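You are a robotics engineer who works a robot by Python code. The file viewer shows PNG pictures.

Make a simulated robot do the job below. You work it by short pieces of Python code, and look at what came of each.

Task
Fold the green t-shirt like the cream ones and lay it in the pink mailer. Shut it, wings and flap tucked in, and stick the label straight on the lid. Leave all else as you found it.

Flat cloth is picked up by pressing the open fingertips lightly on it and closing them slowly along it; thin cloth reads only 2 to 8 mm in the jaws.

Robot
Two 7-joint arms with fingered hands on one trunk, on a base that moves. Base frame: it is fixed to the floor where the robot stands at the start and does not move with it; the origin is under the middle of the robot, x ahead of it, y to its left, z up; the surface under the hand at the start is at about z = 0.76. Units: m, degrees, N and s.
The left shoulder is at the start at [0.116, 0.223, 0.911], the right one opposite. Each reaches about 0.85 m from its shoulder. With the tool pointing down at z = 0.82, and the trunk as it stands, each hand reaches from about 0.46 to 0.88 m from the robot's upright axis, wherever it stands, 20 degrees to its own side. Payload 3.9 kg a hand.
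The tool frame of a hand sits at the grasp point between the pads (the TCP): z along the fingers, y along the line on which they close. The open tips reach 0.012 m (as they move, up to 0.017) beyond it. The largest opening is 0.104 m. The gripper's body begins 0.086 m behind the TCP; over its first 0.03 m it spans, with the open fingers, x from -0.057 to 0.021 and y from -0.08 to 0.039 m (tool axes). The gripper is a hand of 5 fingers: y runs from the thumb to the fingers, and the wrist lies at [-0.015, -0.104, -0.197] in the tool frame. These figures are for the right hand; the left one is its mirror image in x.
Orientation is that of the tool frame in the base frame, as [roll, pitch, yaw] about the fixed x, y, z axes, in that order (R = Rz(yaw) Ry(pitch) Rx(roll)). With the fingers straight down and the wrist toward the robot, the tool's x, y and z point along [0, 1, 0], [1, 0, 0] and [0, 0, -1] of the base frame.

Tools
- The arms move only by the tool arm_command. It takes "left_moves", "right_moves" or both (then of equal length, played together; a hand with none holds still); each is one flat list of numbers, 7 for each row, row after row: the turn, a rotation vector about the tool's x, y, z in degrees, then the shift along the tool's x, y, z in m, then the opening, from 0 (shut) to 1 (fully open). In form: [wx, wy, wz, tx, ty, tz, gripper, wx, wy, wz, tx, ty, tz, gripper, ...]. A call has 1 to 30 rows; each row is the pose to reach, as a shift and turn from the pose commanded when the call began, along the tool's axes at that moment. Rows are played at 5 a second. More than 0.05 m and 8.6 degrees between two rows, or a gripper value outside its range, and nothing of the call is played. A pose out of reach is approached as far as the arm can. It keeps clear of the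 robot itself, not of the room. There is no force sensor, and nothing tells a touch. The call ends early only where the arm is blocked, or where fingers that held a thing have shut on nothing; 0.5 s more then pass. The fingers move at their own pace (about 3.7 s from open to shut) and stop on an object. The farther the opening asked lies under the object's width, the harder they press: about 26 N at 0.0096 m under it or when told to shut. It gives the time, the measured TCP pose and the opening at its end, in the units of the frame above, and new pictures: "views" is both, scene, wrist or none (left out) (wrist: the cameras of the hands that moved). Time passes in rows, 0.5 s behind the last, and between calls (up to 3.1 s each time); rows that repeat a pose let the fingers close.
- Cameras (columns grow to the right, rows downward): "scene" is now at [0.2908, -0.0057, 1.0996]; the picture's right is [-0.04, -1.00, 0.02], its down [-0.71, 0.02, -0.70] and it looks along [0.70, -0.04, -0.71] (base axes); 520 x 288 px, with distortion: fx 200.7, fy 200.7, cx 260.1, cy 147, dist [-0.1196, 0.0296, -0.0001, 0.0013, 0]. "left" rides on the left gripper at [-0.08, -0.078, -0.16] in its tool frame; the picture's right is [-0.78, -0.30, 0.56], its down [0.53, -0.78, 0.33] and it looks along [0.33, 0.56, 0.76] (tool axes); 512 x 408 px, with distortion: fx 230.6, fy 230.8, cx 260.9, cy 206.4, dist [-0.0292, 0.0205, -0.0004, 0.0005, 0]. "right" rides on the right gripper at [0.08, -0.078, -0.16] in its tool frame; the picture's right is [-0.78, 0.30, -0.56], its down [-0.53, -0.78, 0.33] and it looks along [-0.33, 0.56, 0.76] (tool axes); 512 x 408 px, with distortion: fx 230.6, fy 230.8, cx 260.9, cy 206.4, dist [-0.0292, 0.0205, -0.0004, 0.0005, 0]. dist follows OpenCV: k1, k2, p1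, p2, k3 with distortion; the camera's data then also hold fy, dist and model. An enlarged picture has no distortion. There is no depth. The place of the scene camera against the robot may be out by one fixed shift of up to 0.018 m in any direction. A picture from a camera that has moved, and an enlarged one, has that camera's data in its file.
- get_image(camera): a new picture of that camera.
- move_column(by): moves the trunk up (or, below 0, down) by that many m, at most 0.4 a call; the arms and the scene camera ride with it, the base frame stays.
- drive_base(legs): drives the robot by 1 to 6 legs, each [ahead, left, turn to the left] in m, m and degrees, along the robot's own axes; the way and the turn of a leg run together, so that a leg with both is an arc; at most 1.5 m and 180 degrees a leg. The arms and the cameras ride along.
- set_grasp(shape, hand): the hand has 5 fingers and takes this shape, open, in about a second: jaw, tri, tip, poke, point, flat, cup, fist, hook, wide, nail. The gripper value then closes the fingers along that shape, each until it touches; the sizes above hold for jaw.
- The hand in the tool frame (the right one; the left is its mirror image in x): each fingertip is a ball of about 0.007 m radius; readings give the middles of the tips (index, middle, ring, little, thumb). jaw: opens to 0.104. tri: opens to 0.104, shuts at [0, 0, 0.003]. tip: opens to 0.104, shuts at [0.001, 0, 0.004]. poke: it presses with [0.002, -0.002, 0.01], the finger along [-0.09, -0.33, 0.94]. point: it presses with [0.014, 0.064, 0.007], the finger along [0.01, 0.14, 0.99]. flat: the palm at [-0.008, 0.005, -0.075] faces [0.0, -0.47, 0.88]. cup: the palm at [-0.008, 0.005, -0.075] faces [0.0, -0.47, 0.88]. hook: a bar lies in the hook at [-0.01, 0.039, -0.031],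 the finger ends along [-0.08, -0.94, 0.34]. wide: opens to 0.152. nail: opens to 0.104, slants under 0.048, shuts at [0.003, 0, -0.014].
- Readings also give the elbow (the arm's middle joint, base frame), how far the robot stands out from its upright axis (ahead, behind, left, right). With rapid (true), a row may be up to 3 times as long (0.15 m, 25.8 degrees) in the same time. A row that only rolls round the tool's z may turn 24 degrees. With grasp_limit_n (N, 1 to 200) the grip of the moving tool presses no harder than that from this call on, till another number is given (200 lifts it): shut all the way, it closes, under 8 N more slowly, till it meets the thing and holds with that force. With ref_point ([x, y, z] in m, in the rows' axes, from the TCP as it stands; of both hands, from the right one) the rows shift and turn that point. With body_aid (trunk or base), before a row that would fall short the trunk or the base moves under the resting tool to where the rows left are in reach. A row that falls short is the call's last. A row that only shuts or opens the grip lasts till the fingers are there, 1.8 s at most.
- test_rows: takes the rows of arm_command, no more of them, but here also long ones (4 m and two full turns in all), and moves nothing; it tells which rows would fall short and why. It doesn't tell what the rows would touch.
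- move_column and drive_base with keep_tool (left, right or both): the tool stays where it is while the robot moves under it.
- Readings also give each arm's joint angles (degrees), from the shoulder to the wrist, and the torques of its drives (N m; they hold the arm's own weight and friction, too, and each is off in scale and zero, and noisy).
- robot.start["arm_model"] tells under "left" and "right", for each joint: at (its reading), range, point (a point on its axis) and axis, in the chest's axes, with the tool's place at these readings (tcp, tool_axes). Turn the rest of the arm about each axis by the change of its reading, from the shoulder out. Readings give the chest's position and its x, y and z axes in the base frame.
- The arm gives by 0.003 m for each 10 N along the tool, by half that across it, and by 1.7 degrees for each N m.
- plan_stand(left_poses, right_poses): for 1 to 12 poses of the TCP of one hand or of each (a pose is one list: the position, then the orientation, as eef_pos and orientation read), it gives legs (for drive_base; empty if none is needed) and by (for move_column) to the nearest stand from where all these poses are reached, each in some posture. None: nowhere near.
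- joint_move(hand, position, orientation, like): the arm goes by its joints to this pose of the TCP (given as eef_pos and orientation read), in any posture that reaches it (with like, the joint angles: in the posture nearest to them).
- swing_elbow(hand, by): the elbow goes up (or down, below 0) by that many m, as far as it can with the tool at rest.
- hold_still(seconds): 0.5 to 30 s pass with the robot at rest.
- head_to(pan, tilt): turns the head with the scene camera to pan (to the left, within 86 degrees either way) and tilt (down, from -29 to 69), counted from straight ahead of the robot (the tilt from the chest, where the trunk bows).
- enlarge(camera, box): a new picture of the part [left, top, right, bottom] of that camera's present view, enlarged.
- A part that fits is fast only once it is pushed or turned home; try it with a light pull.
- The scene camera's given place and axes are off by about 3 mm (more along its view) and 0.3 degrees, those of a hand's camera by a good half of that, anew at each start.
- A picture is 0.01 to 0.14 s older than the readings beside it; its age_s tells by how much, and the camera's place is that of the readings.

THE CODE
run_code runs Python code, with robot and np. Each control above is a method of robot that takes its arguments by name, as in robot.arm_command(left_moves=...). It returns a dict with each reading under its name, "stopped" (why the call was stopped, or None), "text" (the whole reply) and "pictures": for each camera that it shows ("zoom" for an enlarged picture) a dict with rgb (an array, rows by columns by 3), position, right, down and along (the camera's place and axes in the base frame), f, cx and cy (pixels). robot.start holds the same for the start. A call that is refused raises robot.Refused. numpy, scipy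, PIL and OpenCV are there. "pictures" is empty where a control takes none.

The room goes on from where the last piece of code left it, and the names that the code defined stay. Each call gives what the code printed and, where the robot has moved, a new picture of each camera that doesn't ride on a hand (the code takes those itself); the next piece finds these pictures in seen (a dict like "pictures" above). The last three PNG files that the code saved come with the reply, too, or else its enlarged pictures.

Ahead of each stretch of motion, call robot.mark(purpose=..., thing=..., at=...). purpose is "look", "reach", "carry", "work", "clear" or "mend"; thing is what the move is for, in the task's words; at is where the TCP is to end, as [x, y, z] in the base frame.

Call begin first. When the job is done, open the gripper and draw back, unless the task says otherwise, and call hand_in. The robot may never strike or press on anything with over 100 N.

Request:
begin()

```text
The code runs in /workdir/runs/start0.
time_s: 0.0
left_eef_pos: [0.5281, 0.1291, 0.8912]
left_orientation: [-179.9, 0.0, 90.0]
left_grip_width: 0.1037
left_shape: jaw
left_fingertips: [[-0.0062, 0.0582, 0.0025], [0.0106, 0.058, 0.0045], [0.0277, 0.0603, 0.001], [0.0429, 0.0571, -0.019], [0.0009, -0.0583, 0.0025]]
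left_joint angles: [131.7, 41.9, -77.4, 117.3, 79.0, -96.6, 73.3]
left_joint torques: [11.76, -1.49, 6.72, -1.62, -0.73, 0.26, 0.1]
left_elbow: [0.356, 0.427, 1.002]
right_eef_pos: [0.4721, -0.3082, 0.8748]
right_orientation: [-179.9, -0.5, 89.7]
right_grip_width: 0.1037
right_shape: jaw
right_fingertips: [[0.0064, 0.0586, 0.0026], [-0.0108, 0.0588, 0.0043], [-0.0282, 0.0596, 0.0008], [-0.0432, 0.0569, -0.0188], [0.0001, -0.0594, 0.0025]]
right_joint angles: [26.9, 121.0, 14.6, 127.7, 99.8, -58.0, 48.1]
right_joint torques: [6.45, 9.38, 5.19, -4.33, -0.58, 0.61, 0.08]
right_elbow: [0.1201, -0.501, 1.085]
trunk travel left (down, up): [-0.061, 0.33]
robot x, y, heading: [-0.0016, -0.0015, 0.2]
stands out: [0.6, 0.46, 0.5, 0.58]
chest position: [0.0809, -0.0006, 0.9255]
chest axes: [[0.9264, 0.0003, -0.3765], [0.0, 1.0, 0.0007], [0.3765, -0.0006, 0.9264]]
head pan, tilt: [-2.6, 23.3]
at 0 s; pictures: scene
```

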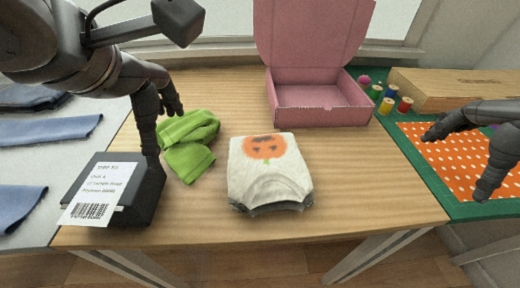

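```python
import numpy as np, cv2, json
from PIL import Image
print(robot.start.keys())
print(robot.start['arm_model'])
p=robot.start['pictures']['scene']
print({k:v for k,v in p.items() if k!='rgb'})
def save(p,name,s=1):
    im=Image.fromarray(p['rgb'])
    if s!=1: im=im.resize((int(im.width*s),int(im.height*s)),Image.LANCZOS)
    im.save(name)
r=robot.get_image(camera='scene'); S0=r['pictures']['scene']; save(S0,'s.png',3)
r=robot.get_image(camera='left'); L0=r['pictures']['left']; save(L0,'l.png',2)
r=robot.get_image(camera='right'); R0=r['pictures']['right']; save(R0,'r.png',2)
```

```text
dict_keys(['stopped', 'text', 'time_s', 'left_eef_pos', 'left_orientation', 'left_grip_width', 'left_shape', 'left_fingertips', 'left_joint angles', 'left_joint torques', 'left_elbow', 'right_eef_pos', 'right_orientation', 'right_grip_width', 'right_shape', 'right_fingertips', 'right_joint angles', 'right_joint torques', 'right_elbow', 'trunk travel left (down, up)', 'robot x, y, heading', 'stands out', 'chest position', 'chest axes', 'head pan, tilt', 'pictures', 'arm_model'])
{'left': {'at': [131.7, 41.9, -77.39, 117.3, 78.96, -96.57, 73.35], 'range': [[-66.0, 170.0], [-23.0, 147.0], [-147.0, 147.0], [2.0, 144.0], [-164.0, 164.0], [-115.0, 115.0], [-172.0, 172.0]], 'point': [[0.0375, 0.1542, -0.0001], [0.0375, 0.2237, -0.0002], [0.0921, 0.2893, 0.0486], [0.226, 0.428, 0.1743], [0.2436, 0.3411, 0.218], [0.2534, 0.1455, 0.2805], [0.3006, 0.1454, 0.2523]], 'axis': [[-0.0003, -1.0, 0.0006], [-0.6672, 0.0006, 0.7449], [-0.5546, -0.668, -0.4962], [0.7597, -0.163, -0.6296], [-0.0475, 0.9516, -0.3038], [-0.4911, -0.2871, -0.8224], [-0.8587, 0.0004, 0.5126]], 'slides': [False, False, False, False, False, False, False], 'tcp': [0.4245, 0.1303, 0.1372], 'tool_axes': [[0.0001, 1.0, -0.0007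], [0.9261, 0.0002, 0.3773], [0.3773, -0.0007, -0.9261]]}, 'right': {'at': [26.92, 120.99, 14.62, 127.69, 99.85, -57.97, 48.05], 'range': [[-66.0, 170.0], [-23.0, 147.0], [-147.0, 147.0], [2.0, 144.0], [-164.0, 164.0], [-115.0, 115.0], [-172.0, 172.0]], 'point': [[0.0375, -0.1529, 0.0001], [0.0374, -0.2224, 0.0001], [0.0144, -0.3066, 0.0452], [-0.0241, -0.5006, 0.1631], [0.0538, -0.4519, 0.1994], [0.2075, -0.323, 0.2447], [0.2547, -0.3228, 0.2165]], 'axis': [[-0.0003, -1.0, 0.0006], [-0.8905, -0.0001, -0.455], [-0.2344, -0.8569, 0.459], [-0.602, 0.4987, 0.6236], [0.7474, 0.6269, 0.2201], [0.38, -0.675, 0.6324], [0.8584, 0.0027, -0.5129]], 'slides': [False, False, False, False, False, False, False], 'tcp': [0.3786, -0.307, 0.1015], 'tool_axes': [[0.0022, 1.0, 0.009], [0.9262, -0.0055, 0.3769], [0.3769, 0.0075, -0.9262]]}}
{'position': array([ 0.2908, -0.0057,  1.0996]), 'right': array([-0.042 , -0.999 ,  0.0164]), 'down': array([-0.7114,  0.0184, -0.7026]), 'along': array([ 0.7016, -0.0412, -0.7114]), 'f': 200.7, 'cx': 260.1, 'cy': 147.0, 'fy': 200.7, 'dist': array([-1.196e-01,  2.960e-02, -1.000e-04,  1.300e-03,  0.000e+00]), 'model': 'radial', 'age_s': 0.019}
at 0 s; pictures: s.png, l.png, r.png
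```

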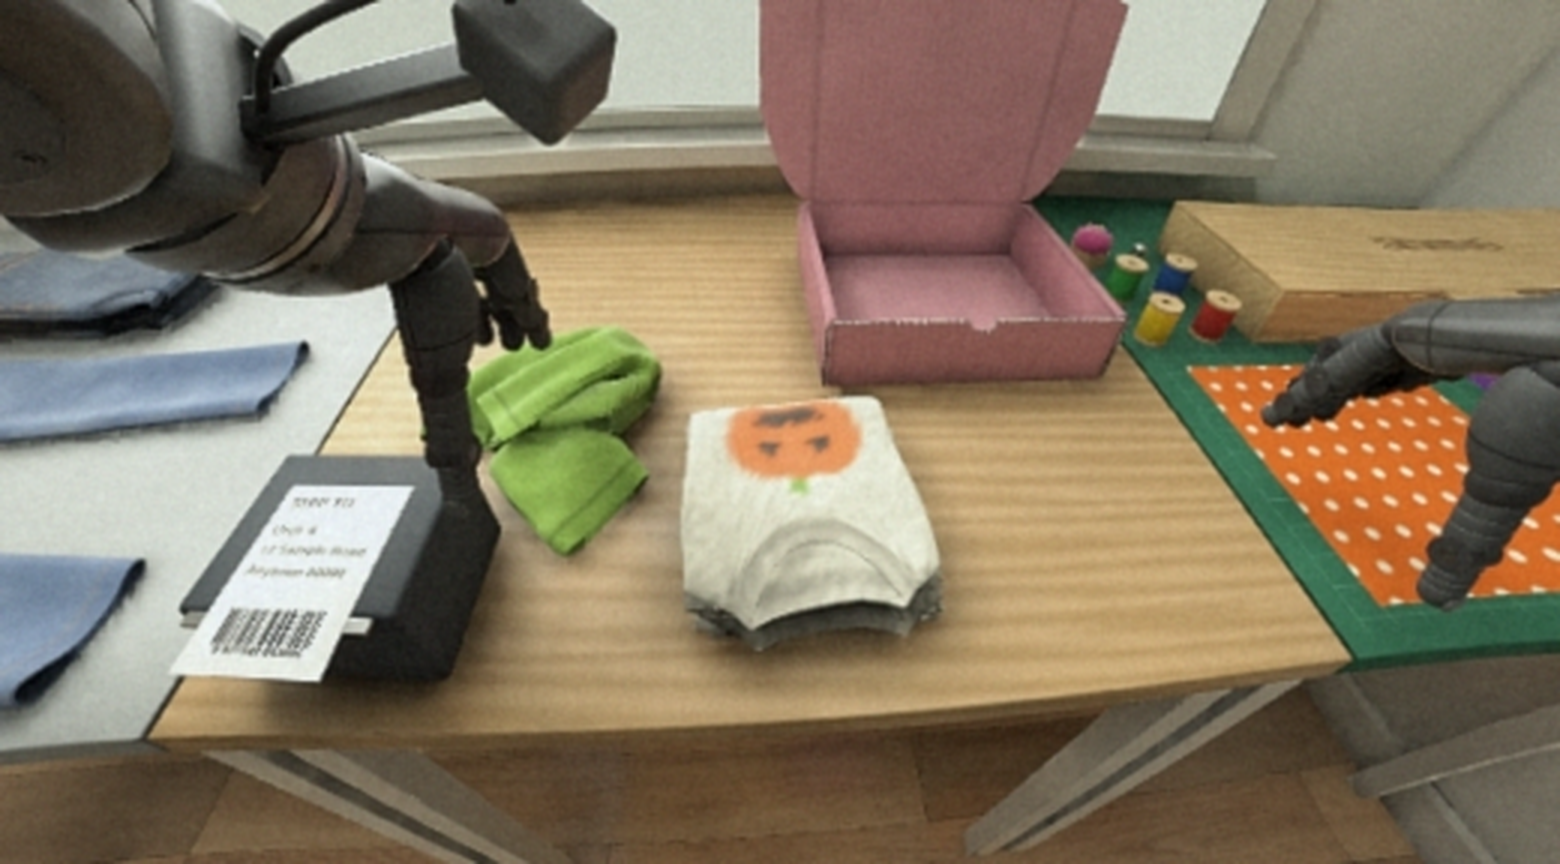

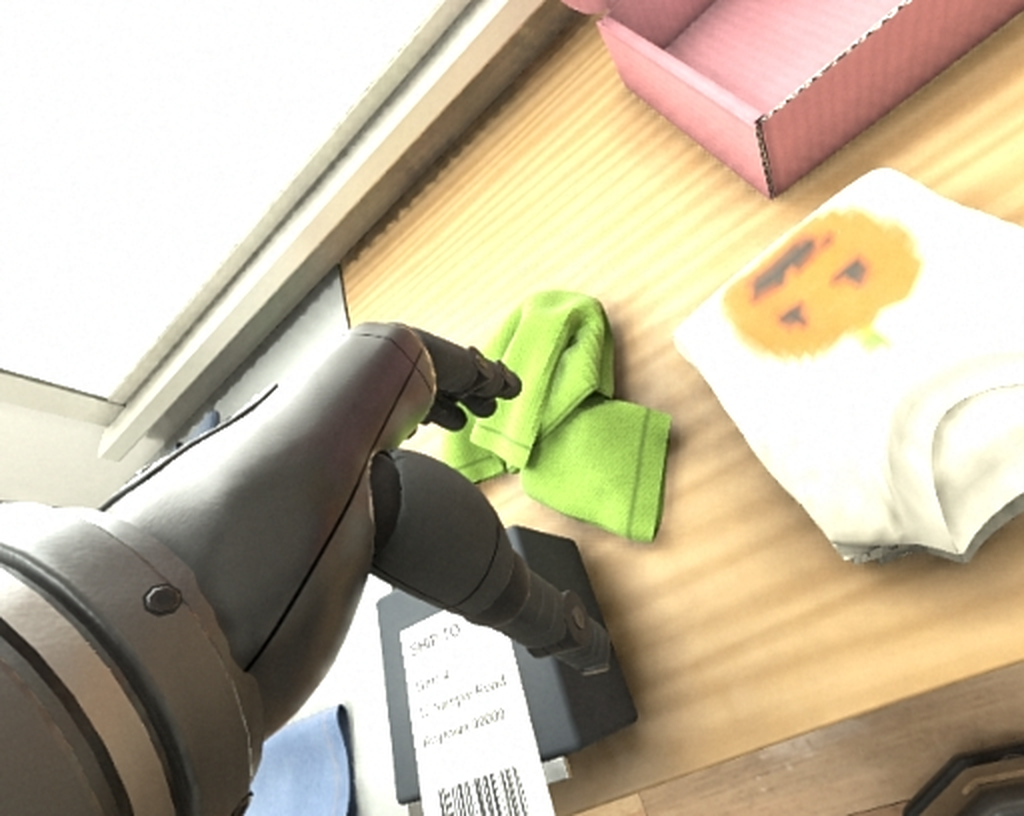

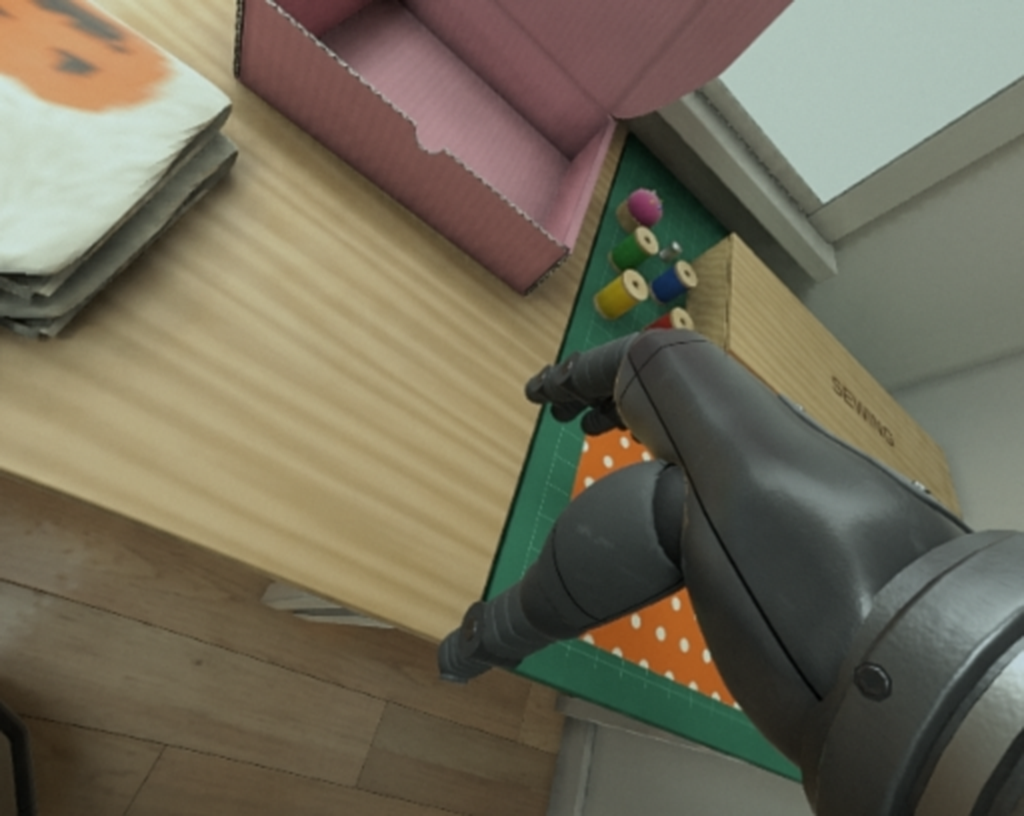

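```python
from scipy.spatial.transform import Rotation as Rot
np.set_printoptions(precision=4,suppress=True)
def K(p): return np.array([[p['f'],0,p['cx']],[0,p.get('fy',p['f']),p['cy']],[0,0,1.]])
def D(p): 
    d=p.get('dist',None)
    return np.zeros(5) if d is None else np.array(d,float)
def Rc(p): return np.array([p['right'],p['down'],p['along']],float).T
def ray(p,u,v):
    q=cv2.undistortPointsIter(np.array([[[u,v]]],float),K(p),D(p),None,None,(cv2.TERM_CRITERIA_COUNT|cv2.TERM_CRITERIA_EPS,100,1e-9))[0,0]
    d=Rc(p)@np.array([q[0],q[1],1]); return np.array(p['position'],float),d/np.linalg.norm(d)
def onz(p,u,v,z):
    o,d=ray(p,u,v); return o+d*(z-o[2])/d[2]
def proj(p,X):
    X=np.atleast_2d(np.array(X,float)); c=(X-p['position'])@Rc(p)
    x=c[:,0]/c[:,2]; y=c[:,1]/c[:,2]; k=D(p); r2=x*x+y*y
    f=1+k[0]*r2+k[1]*r2**2+k[4]*r2**3
    xd=x*f+2*k[2]*x*y+k[3]*(r2+2*x*x); yd=y*f+k[2]*(r2+2*y*y)+2*k[3]*x*y
    out=np.stack([p['f']*xd+p['cx'],p.get('fy',p['f'])*yd+p['cy']],1)
    out[(c[:,2]<=0.005)|(r2>4)]=-1e4
    return out
def tri(*obs):
    A=np.zeros((3,3));b=np.zeros(3);rs=[]
    for p,u,v in obs:
        o,d=ray(p,u,v);M=np.eye(3)-np.outer(d,d);A+=M;b+=M@o;rs.append((o,M))
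    X=np.linalg.solve(A,b)
    return X,[round(float(np.linalg.norm(M@(X-o))),4) for o,M in rs]
def top(p,z,x0,x1,y0,y1,name=None,res=0.0005,grid=0.05):
    xs=np.arange(x1,x0,-res);ys=np.arange(y1,y0,-res)
    Y,X=np.meshgrid(ys,xs)
    uv=proj(p,np.stack([X.ravel(),Y.ravel(),np.full(X.size,z)],1)).reshape(X.shape+(2,)).astype(np.float32)
    im=cv2.remap(np.ascontiguousarray(p['rgb']),uv[...,0],uv[...,1],cv2.INTER_CUBIC)
    if grid:
        ov=im.copy()
        for x in np.arange(np.ceil(x0/grid)*grid,x1,grid):
            r=int(round((x1-x)/res));cv2.line(ov,(0,r),(im.shape[1],r),(0,0,255),1);cv2.putText(im,'%.2f'%x,(2,r-2),0,0.45,(255,0,0),1);cv2.putText(ov,'%.2f'%x,(2,r-2),0,0.45,(255,0,0),1)
        for y in np.arange(np.ceil(y0/grid)*grid,y1,grid):
            c=int(round((y1-y)/res));cv2.line(ov,(c,0),(c,im.shape[0]),(0,0,255),1);cv2.putText(im,'%.2f'%y,(c+2,12),0,0.45,(255,0,0),1);cv2.putText(ov,'%.2f'%y,(c+2,12),0,0.45,(255,0,0),1)
        im=cv2.addWeighted(im,0.7,ov,0.3,0)
    if name: Image.fromarray(im).save(name)
    return im
def zoom(cam,box,name=None,s=1):
    r=robot.enlarge(camera=cam,box=box);p=r['pictures']['zoom']
    if name: save(p,name,s)
    return p
z1=zoom('scene',[140,90,240,200],'a.png'); print(z1['rgb'].shape,{k:v for k,v in z1.items() if k!='rgb'})
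z2=zoom('scene',[215,120,325,225],'b.png')
z3=zoom('scene',[240,0,390,140],'c.png')
```

```text
(289, 520, 3) {'position': array([ 0.2908, -0.0057,  1.0996]), 'right': array([-0.042 , -0.999 ,  0.0164]), 'down': array([-0.7114,  0.0184, -0.7026]), 'along': array([ 0.7016, -0.0412, -0.7114]), 'f': 499.5, 'cx': 443.0, 'cy': 149.7, 'age_s': 0.019}
at 0 s; pictures: a.png, b.png, c.png
```

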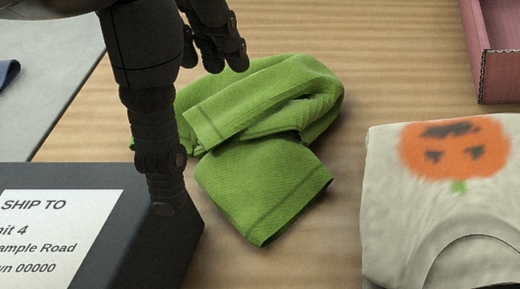

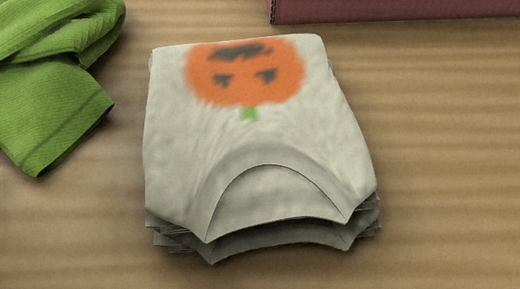

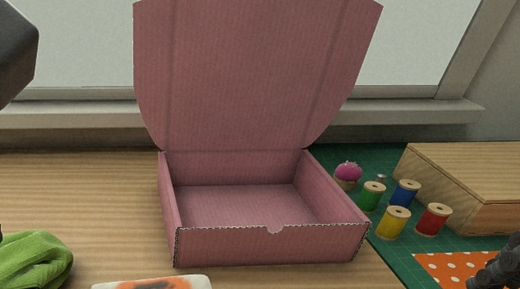

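```python
top(S0,0.76,0.3,1.0,-0.5,0.5,'a.png',res=0.0008)
top(L0,0.76,0.3,1.0,-0.5,0.5,'b.png',res=0.0008)
top(R0,0.76,0.3,1.0,-0.5,0.5,'c.png',res=0.0008)
print(tri((S0,825/3,385/3),(L0,773/2,197/2),(R0,237/2,75/2)))
print(tri((S0,833/3,322/3),(L0,761/2,121/2)))
print(tri((S0,1103/3,376/3),(R0,527/2,294/2)))
print(tri((S0,1125/3,316/3),(R0,569/2,251/2)))
```

```text
(array([ 0.6864, -0.0611,  0.7673]), [0.0052, 0.0041, 0.002])
(array([ 0.7059, -0.0693,  0.814 ]), [0.0037, 0.0037])
(array([ 0.6696, -0.3035,  0.789 ]), [0.001, 0.001])
(array([ 0.6739, -0.3024,  0.8442]), [0.0017, 0.0017])
at 0 s; pictures: a.png, b.png, c.png
```

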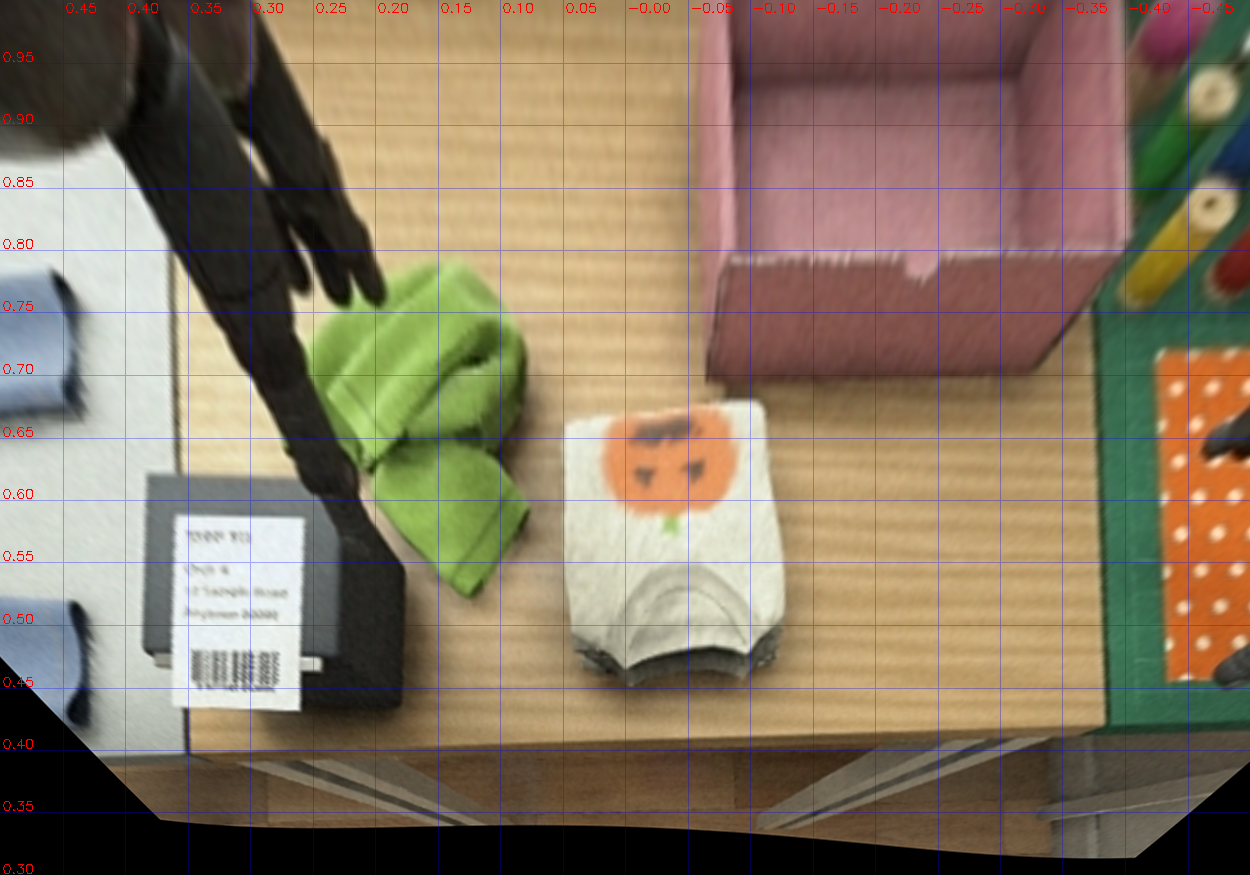

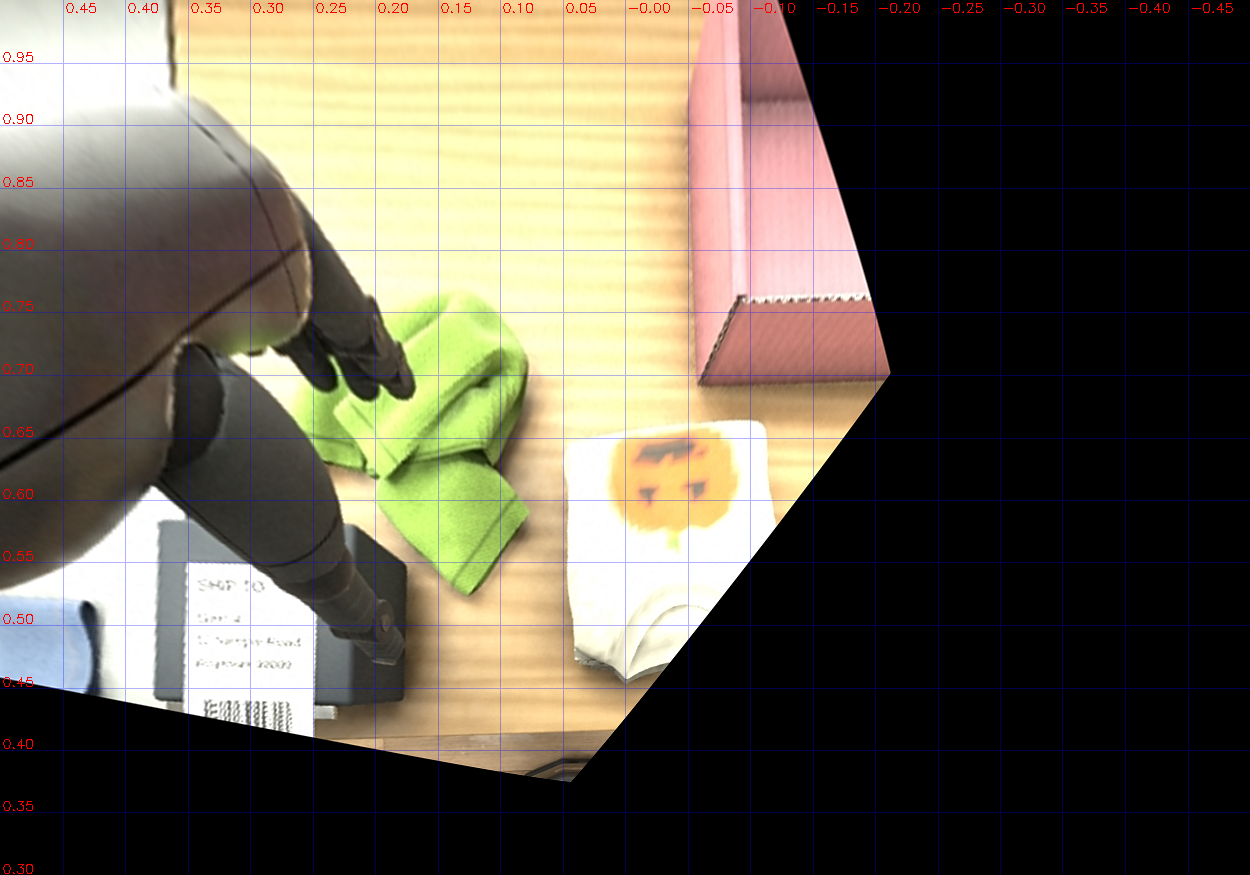

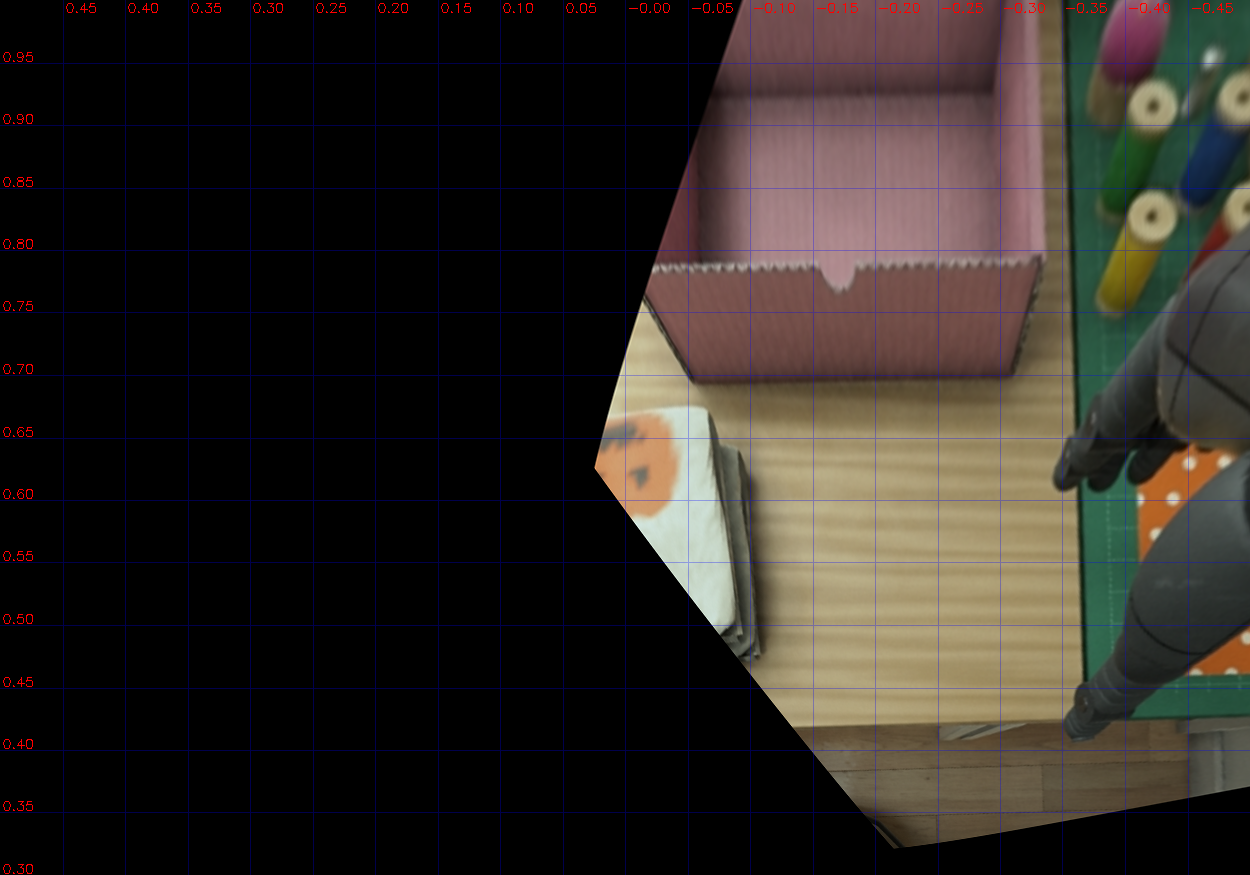

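```python
a=zoom('right',[0,0,200,180],'a.png',2)
b=zoom('left',[200,130,350,280],'b.png',2)
c=zoom('scene',[222,175,322,225],'c.png',2)
```

```text
at 0 s; pictures: a.png, b.png, c.png
```

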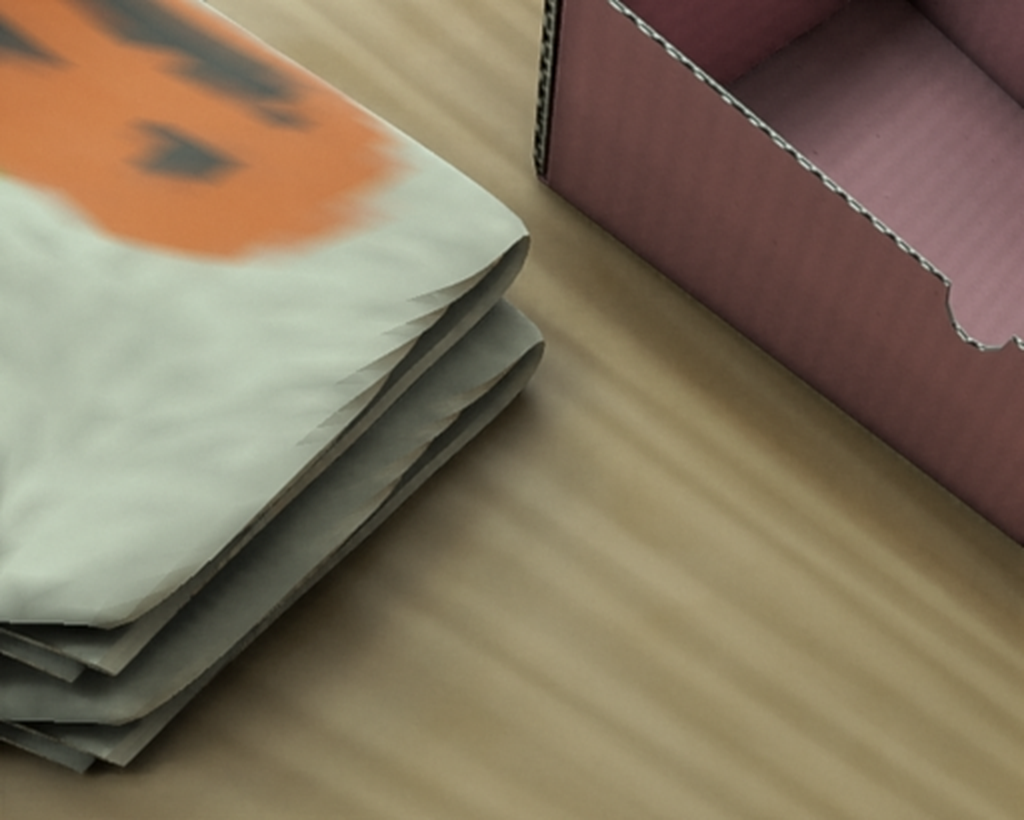

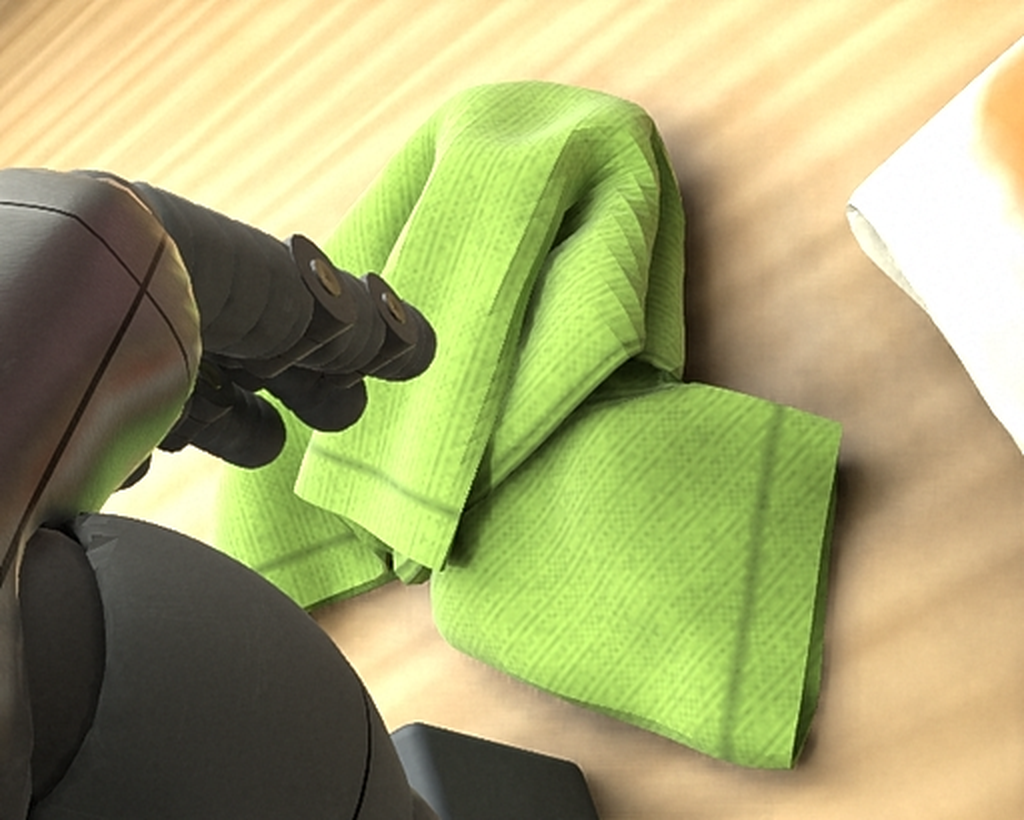

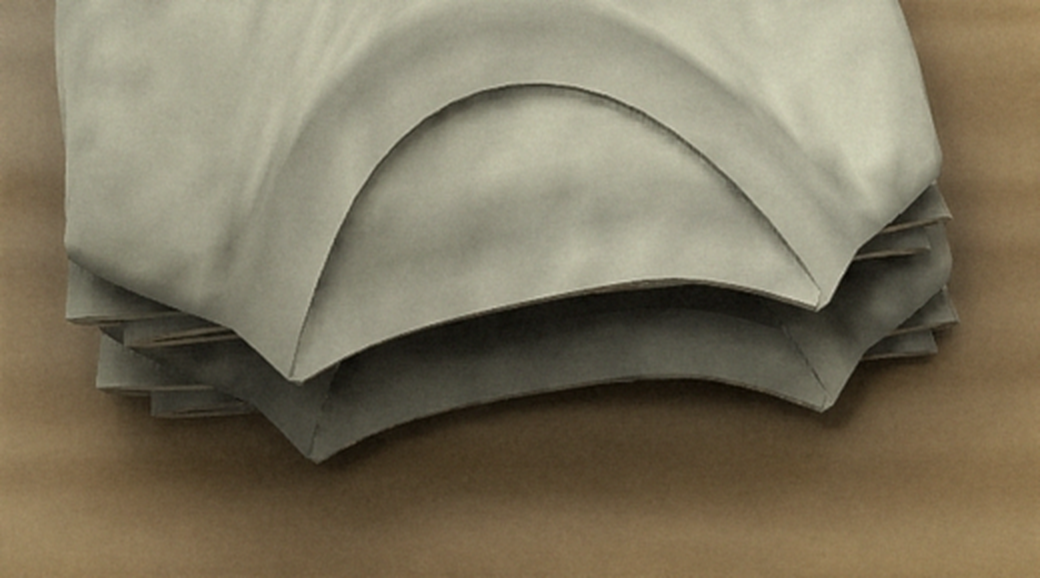

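```python
robot.mark(purpose="look",thing="pink mailer and table",at=[0.528,0.129,0.891])
r=robot.head_to(pan=-12,tilt=-5); S1=r['pictures']['scene']; save(S1,'a.png',3)
zl=zoom('scene',[170,20,370,260],'b.png',3)
r=robot.head_to(pan=10,tilt=50); S2=r['pictures']['scene']; save(S2,'c.png',3)
print(r['text'])
```

```text
time_s: 3.0
left_eef_pos: [0.5281, 0.129, 0.8912]
left_orientation: [-179.8, -0.1, 90.0]
left_grip_width: 0.1037
left_shape: jaw
left_fingertips: [[-0.0062, 0.0582, 0.0025], [0.0106, 0.058, 0.0045], [0.0277, 0.0603, 0.001], [0.0429, 0.0571, -0.019], [0.0009, -0.0583, 0.0025]]
left_joint angles: [131.7, 41.8, -77.4, 117.2, 79.0, -96.6, 73.3]
left_joint torques: [11.71, -1.38, 6.76, -1.5, -0.74, 0.26, 0.06]
left_elbow: [0.356, 0.427, 1.002]
right_eef_pos: [0.472, -0.3082, 0.8749]
right_orientation: [-179.8, -0.6, 89.7]
right_grip_width: 0.1037
right_shape: jaw
right_fingertips: [[0.0064, 0.0586, 0.0026], [-0.0108, 0.0588, 0.0043], [-0.0282, 0.0596, 0.0008], [-0.0432, 0.0569, -0.0188], [0.0001, -0.0594, 0.0025]]
right_joint angles: [26.9, 121.0, 14.7, 127.6, 100.0, -58.0, 48.0]
right_joint torques: [5.84, 10.06, 5.25, -4.05, -0.66, 0.72, 0.15]
right_elbow: [0.1201, -0.501, 1.085]
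trunk travel left (down, up): [-0.061, 0.33]
robot x, y, heading: [-0.0016, -0.0015, 0.2]
stands out: [0.6, 0.46, 0.5, 0.58]
chest position: [0.0808, -0.0006, 0.9255]
chest axes: [[0.9264, 0.0003, -0.3764], [0.0, 1.0, 0.0007], [0.3764, -0.0006, 0.9264]]
head pan, tilt: [9.9, 49.9]
at 3 s; pictures: scene, a.png, b.png, c.png
```

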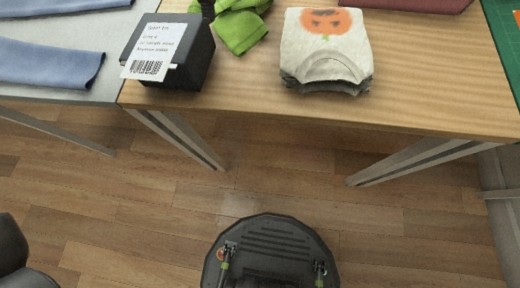

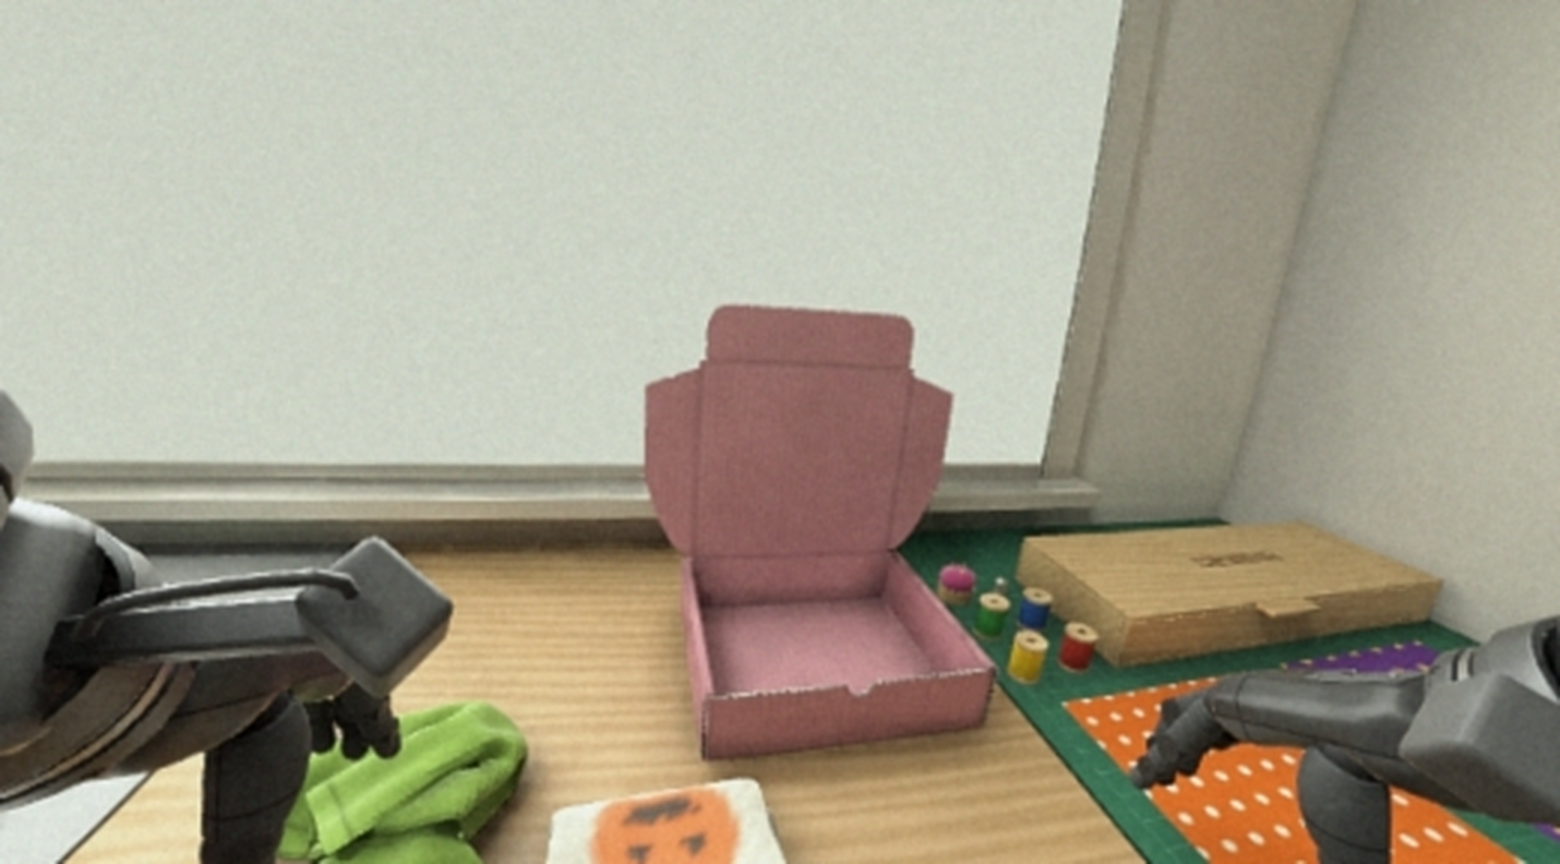

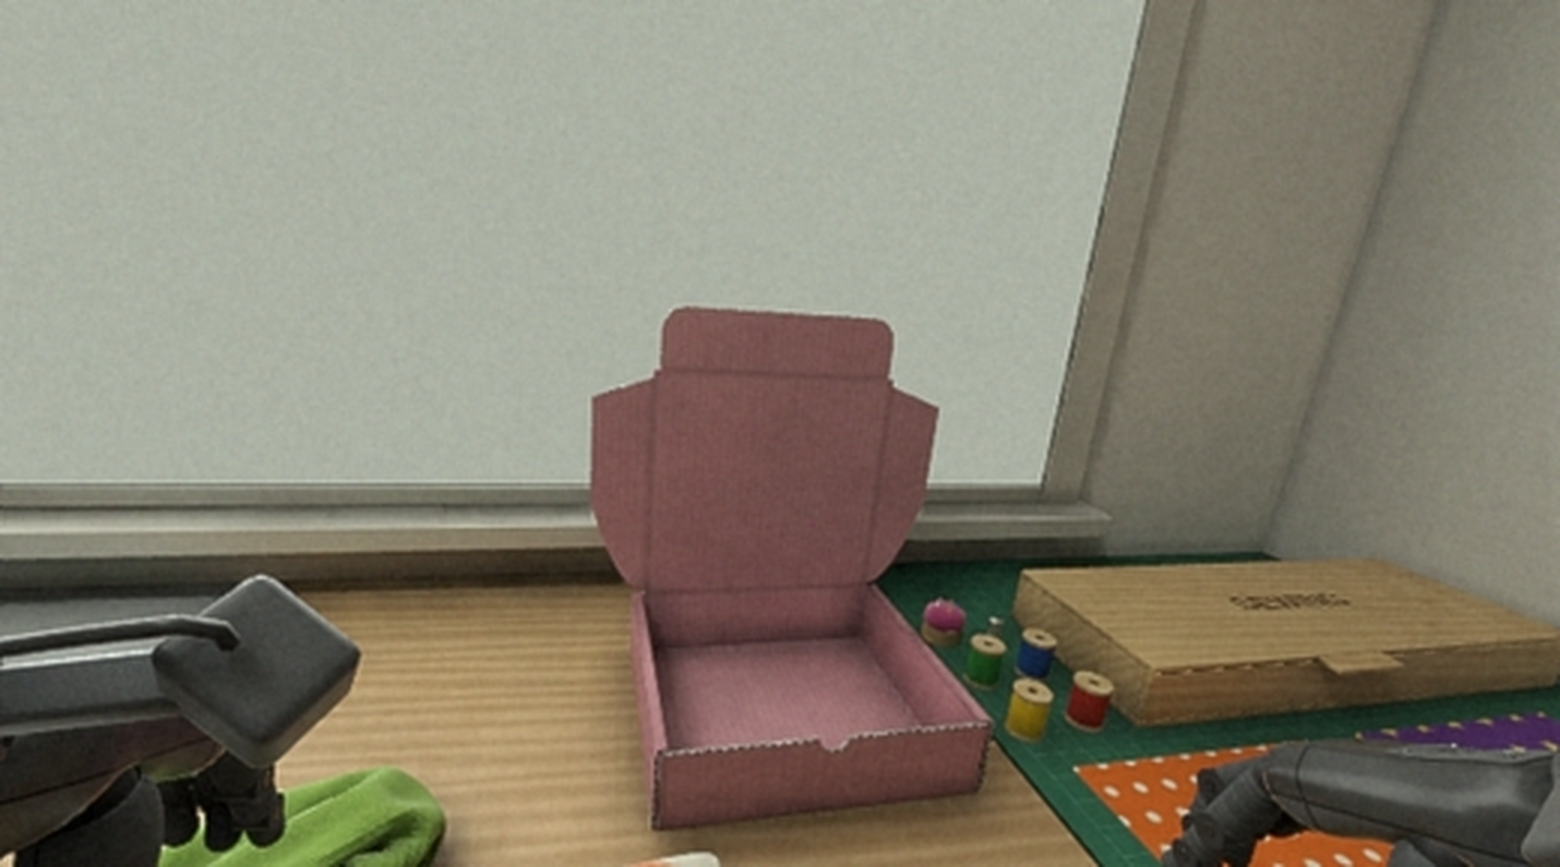

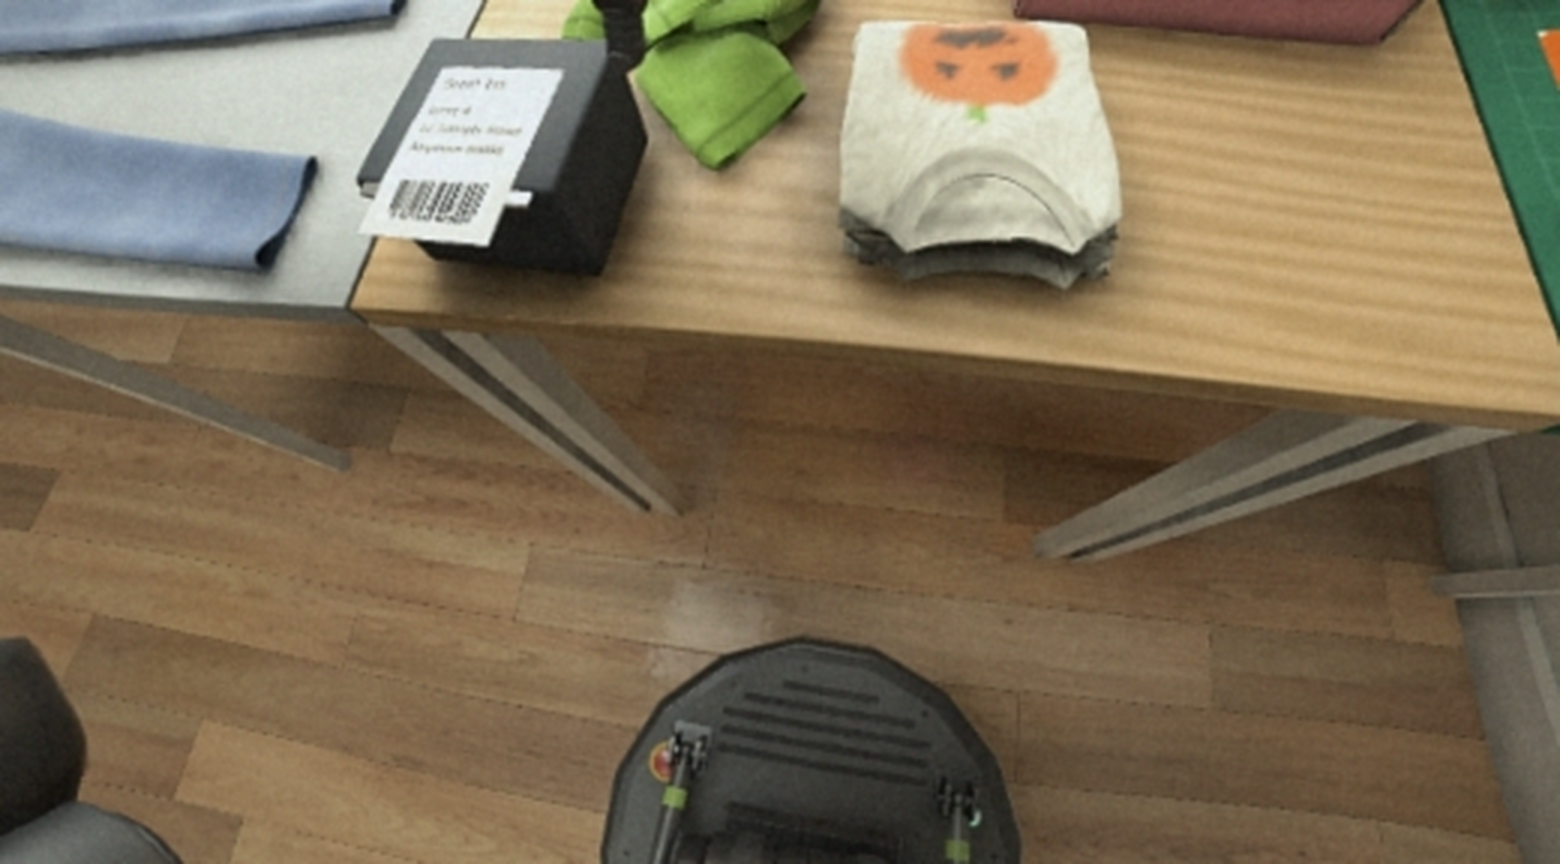

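```python
for nm,(u,v) in dict(legL_in=(683,516),legL_out=(625,508),legR_in=(1035,548),legR_f=(1050,560),legR_out=(1095,563),leg3=(345,470)).items():
    print(nm,onz(S2,u/3,v/3,0))
for z in (0.15,0.25,0.3):
    print(z,[onz(S2,u/3,v/3,z)[:2] for u,v in [(805,637),(722,656),(650,712),(607,805),(880,652),(960,700),(1012,790)]])
print('table far',onz(S1,500/3,548/3,0.76), onz(S1,1220/3,521/3,0.76))
print(S1['position'],S2['position'],S0['position'])
print(robot.start['text'][:1500])
```

```text
legL_in [0.4231 0.2926 0.    ]
legL_out [0.4209 0.404  0.    ]
legR_in [ 0.4565 -0.3349  0.    ]
legR_f [ 0.4389 -0.3622  0.    ]
legR_out [ 0.4441 -0.4418  0.    ]
leg3 [0.4024 1.0234 0.    ]
0.15 [array([0.2496, 0.0382]), array([0.203 , 0.1539]), array([0.1066, 0.244 ]), array([-0.0306,  0.2802]), array([ 0.2453, -0.072 ]), array([ 0.1959, -0.1922]), array([ 0.0863, -0.2754])]
0.25 [array([0.25  , 0.0356]), array([0.2085, 0.1387]), array([0.1227, 0.2189]), array([0.0004, 0.2512]), array([ 0.2462, -0.0626]), array([ 0.2021, -0.1696]), array([ 0.1045, -0.2436])]
0.3 [array([0.2502, 0.0343]), array([0.2113, 0.1311]), array([0.1307, 0.2063]), array([0.016 , 0.2366]), array([ 0.2466, -0.0578]), array([ 0.2053, -0.1583]), array([ 0.1136, -0.2278])]
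table far [1.0697 0.1818 0.76  ] [ 1.1113 -1.0716  0.76  ]
[ 0.3057 -0.0227  1.1517] [0.2531 0.0145 1.0643] [ 0.2908 -0.0057  1.0996]
time_s: 0.0
left_eef_pos: [0.5281, 0.1291, 0.8912]
left_orientation: [-179.9, 0.0, 90.0]
left_grip_width: 0.1037
left_shape: jaw
left_fingertips: [[-0.0062, 0.0582, 0.0025], [0.0106, 0.058, 0.0045], [0.0277, 0.0603, 0.001], [0.0429, 0.0571, -0.019], [0.0009, -0.0583, 0.0025]]
left_joint angles: [131.7, 41.9, -77.4, 117.3, 79.0, -96.6, 73.3]
left_joint torques: [11.76, -1.49, 6.72, -1.62, -0.73, 0.26, 0.1]
left_elbow: [0.356, 0.427, 1.002]
right_eef_pos: [0.4721, -0.3082, 0.8748]
right_orientation: [-179.9, -0.5, 89.7]
right_grip_width: 0.1037
right_shape: jaw
right_fingertips: [[0.0064, 0.0586, 0.0026], [-0.0108, 0.0588, 0.0043], [-0.0282, 0.0596, 0.0008], [-0.0432, 0.0569, -0.0188], [0.0001, -0.0594, 0.0025]]
right_joint angles: [26.9, 121.0, 14.6, 127.7, 99.8, -58.0, 48.1]
right_joint torques: [6.45, 9.38, 5.19, -4.33, -0.58, 0.61, 0.08]
right_elbow: [0.1201, -0.501, 1.085]
trunk travel left (down, up): [-0.061, 0.33]
robot x, y, heading: [-0.0016, -0.0015, 0.2]
stands out: [0.6, 0.46, 0.5, 0.58]
chest position: [0.0809, -0.0006, 0.9255]
chest axes: [[0.9264, 0.0003, -0.3765], [0.0, 1.0, 0.0007], [0.3765, -0.0006, 0.9264]]
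head pan, tilt: [-2.6, 23.3]
at 3 s; pictures: none, as the robot has not moved
```

```python
robot.mark(purpose="reach",thing="green t-shirt",at=[0.65,0.23,1.03])
r=robot.move_column(by=0.14); print(r['text'])
```

```text
time_s: 5.2
left_eef_pos: [0.529, 0.1284, 1.03]
left_orientation: [-179.6, -0.1, 89.9]
left_grip_width: 0.1037
left_shape: jaw
left_fingertips: [[-0.0062, 0.0582, 0.0025], [0.0106, 0.058, 0.0045], [0.0277, 0.0603, 0.001], [0.0429, 0.0571, -0.019], [0.0009, -0.0583, 0.0025]]
left_joint angles: [94.2, 33.2, -57.6, 105.8, 59.9, -104.9, 58.9]
left_joint torques: [14.47, 0.11, 7.11, 1.05, -0.55, 0.35, 0.12]
left_elbow: [0.331, 0.388, 1.076]
right_eef_pos: [0.4731, -0.309, 1.0133]
right_orientation: [-180.0, -0.6, 89.7]
right_grip_width: 0.1037
right_shape: jaw
right_fingertips: [[0.0064, 0.0586, 0.0026], [-0.0108, 0.0588, 0.0043], [-0.0282, 0.0596, 0.0008], [-0.0432, 0.0569, -0.0188], [0.0001, -0.0594, 0.0025]]
right_joint angles: [-6.8, 126.3, 20.9, 117.9, 95.6, -48.5, 48.9]
right_joint torques: [9.89, 8.43, 6.09, -3.68, -0.42, 0.57, 0.08]
right_elbow: [0.114, -0.483, 1.27]
trunk travel left (down, up): [-0.201, 0.19]
robot x, y, heading: [-0.0015, -0.0015, 0.2]
stands out: [0.6, 0.41, 0.46, 0.56]
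chest position: [0.0096, -0.0009, 1.0852]
chest axes: [[0.9914, 0.0002, -0.1308], [-0.0001, 1.0, 0.0009], [0.1308, -0.0009, 0.9914]]
head pan, tilt: [9.9, 49.9]
at 5 s; pictures: scene
```

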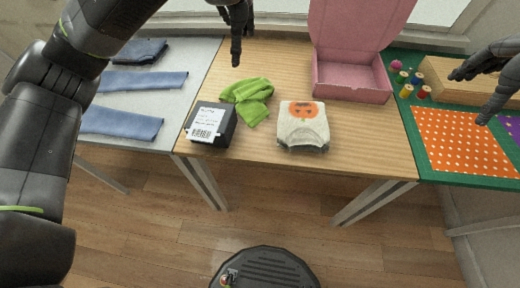

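```python
S3=seen['scene']; print(S3['position'])
print('leg',tri((S3,228/1,211/1),(S2,683/3,516/3)),onz(S3,228,211,0),onz(S3,214,209,0),onz(S3,331,222,0),onz(S3,345,226,0))
zs3=zoom('scene',[205,72,291,130],'a.png',2.5)
L1=robot.get_image(camera='left')['pictures']['left'];save(L1,'b.png',2)
zl1=zoom('left',[215,190,325,280],'c.png',2)
```

```text
[0.1413 0.0142 1.2629]
leg (array([0.4199, 0.2881, 0.0337]), [0.0047, 0.0047]) [0.43   0.3001 0.    ] [0.4262 0.392  0.    ] [ 0.4638 -0.3411  0.    ] [ 0.4512 -0.4273  0.    ]
at 5 s; pictures: a.png, b.png, c.png
```

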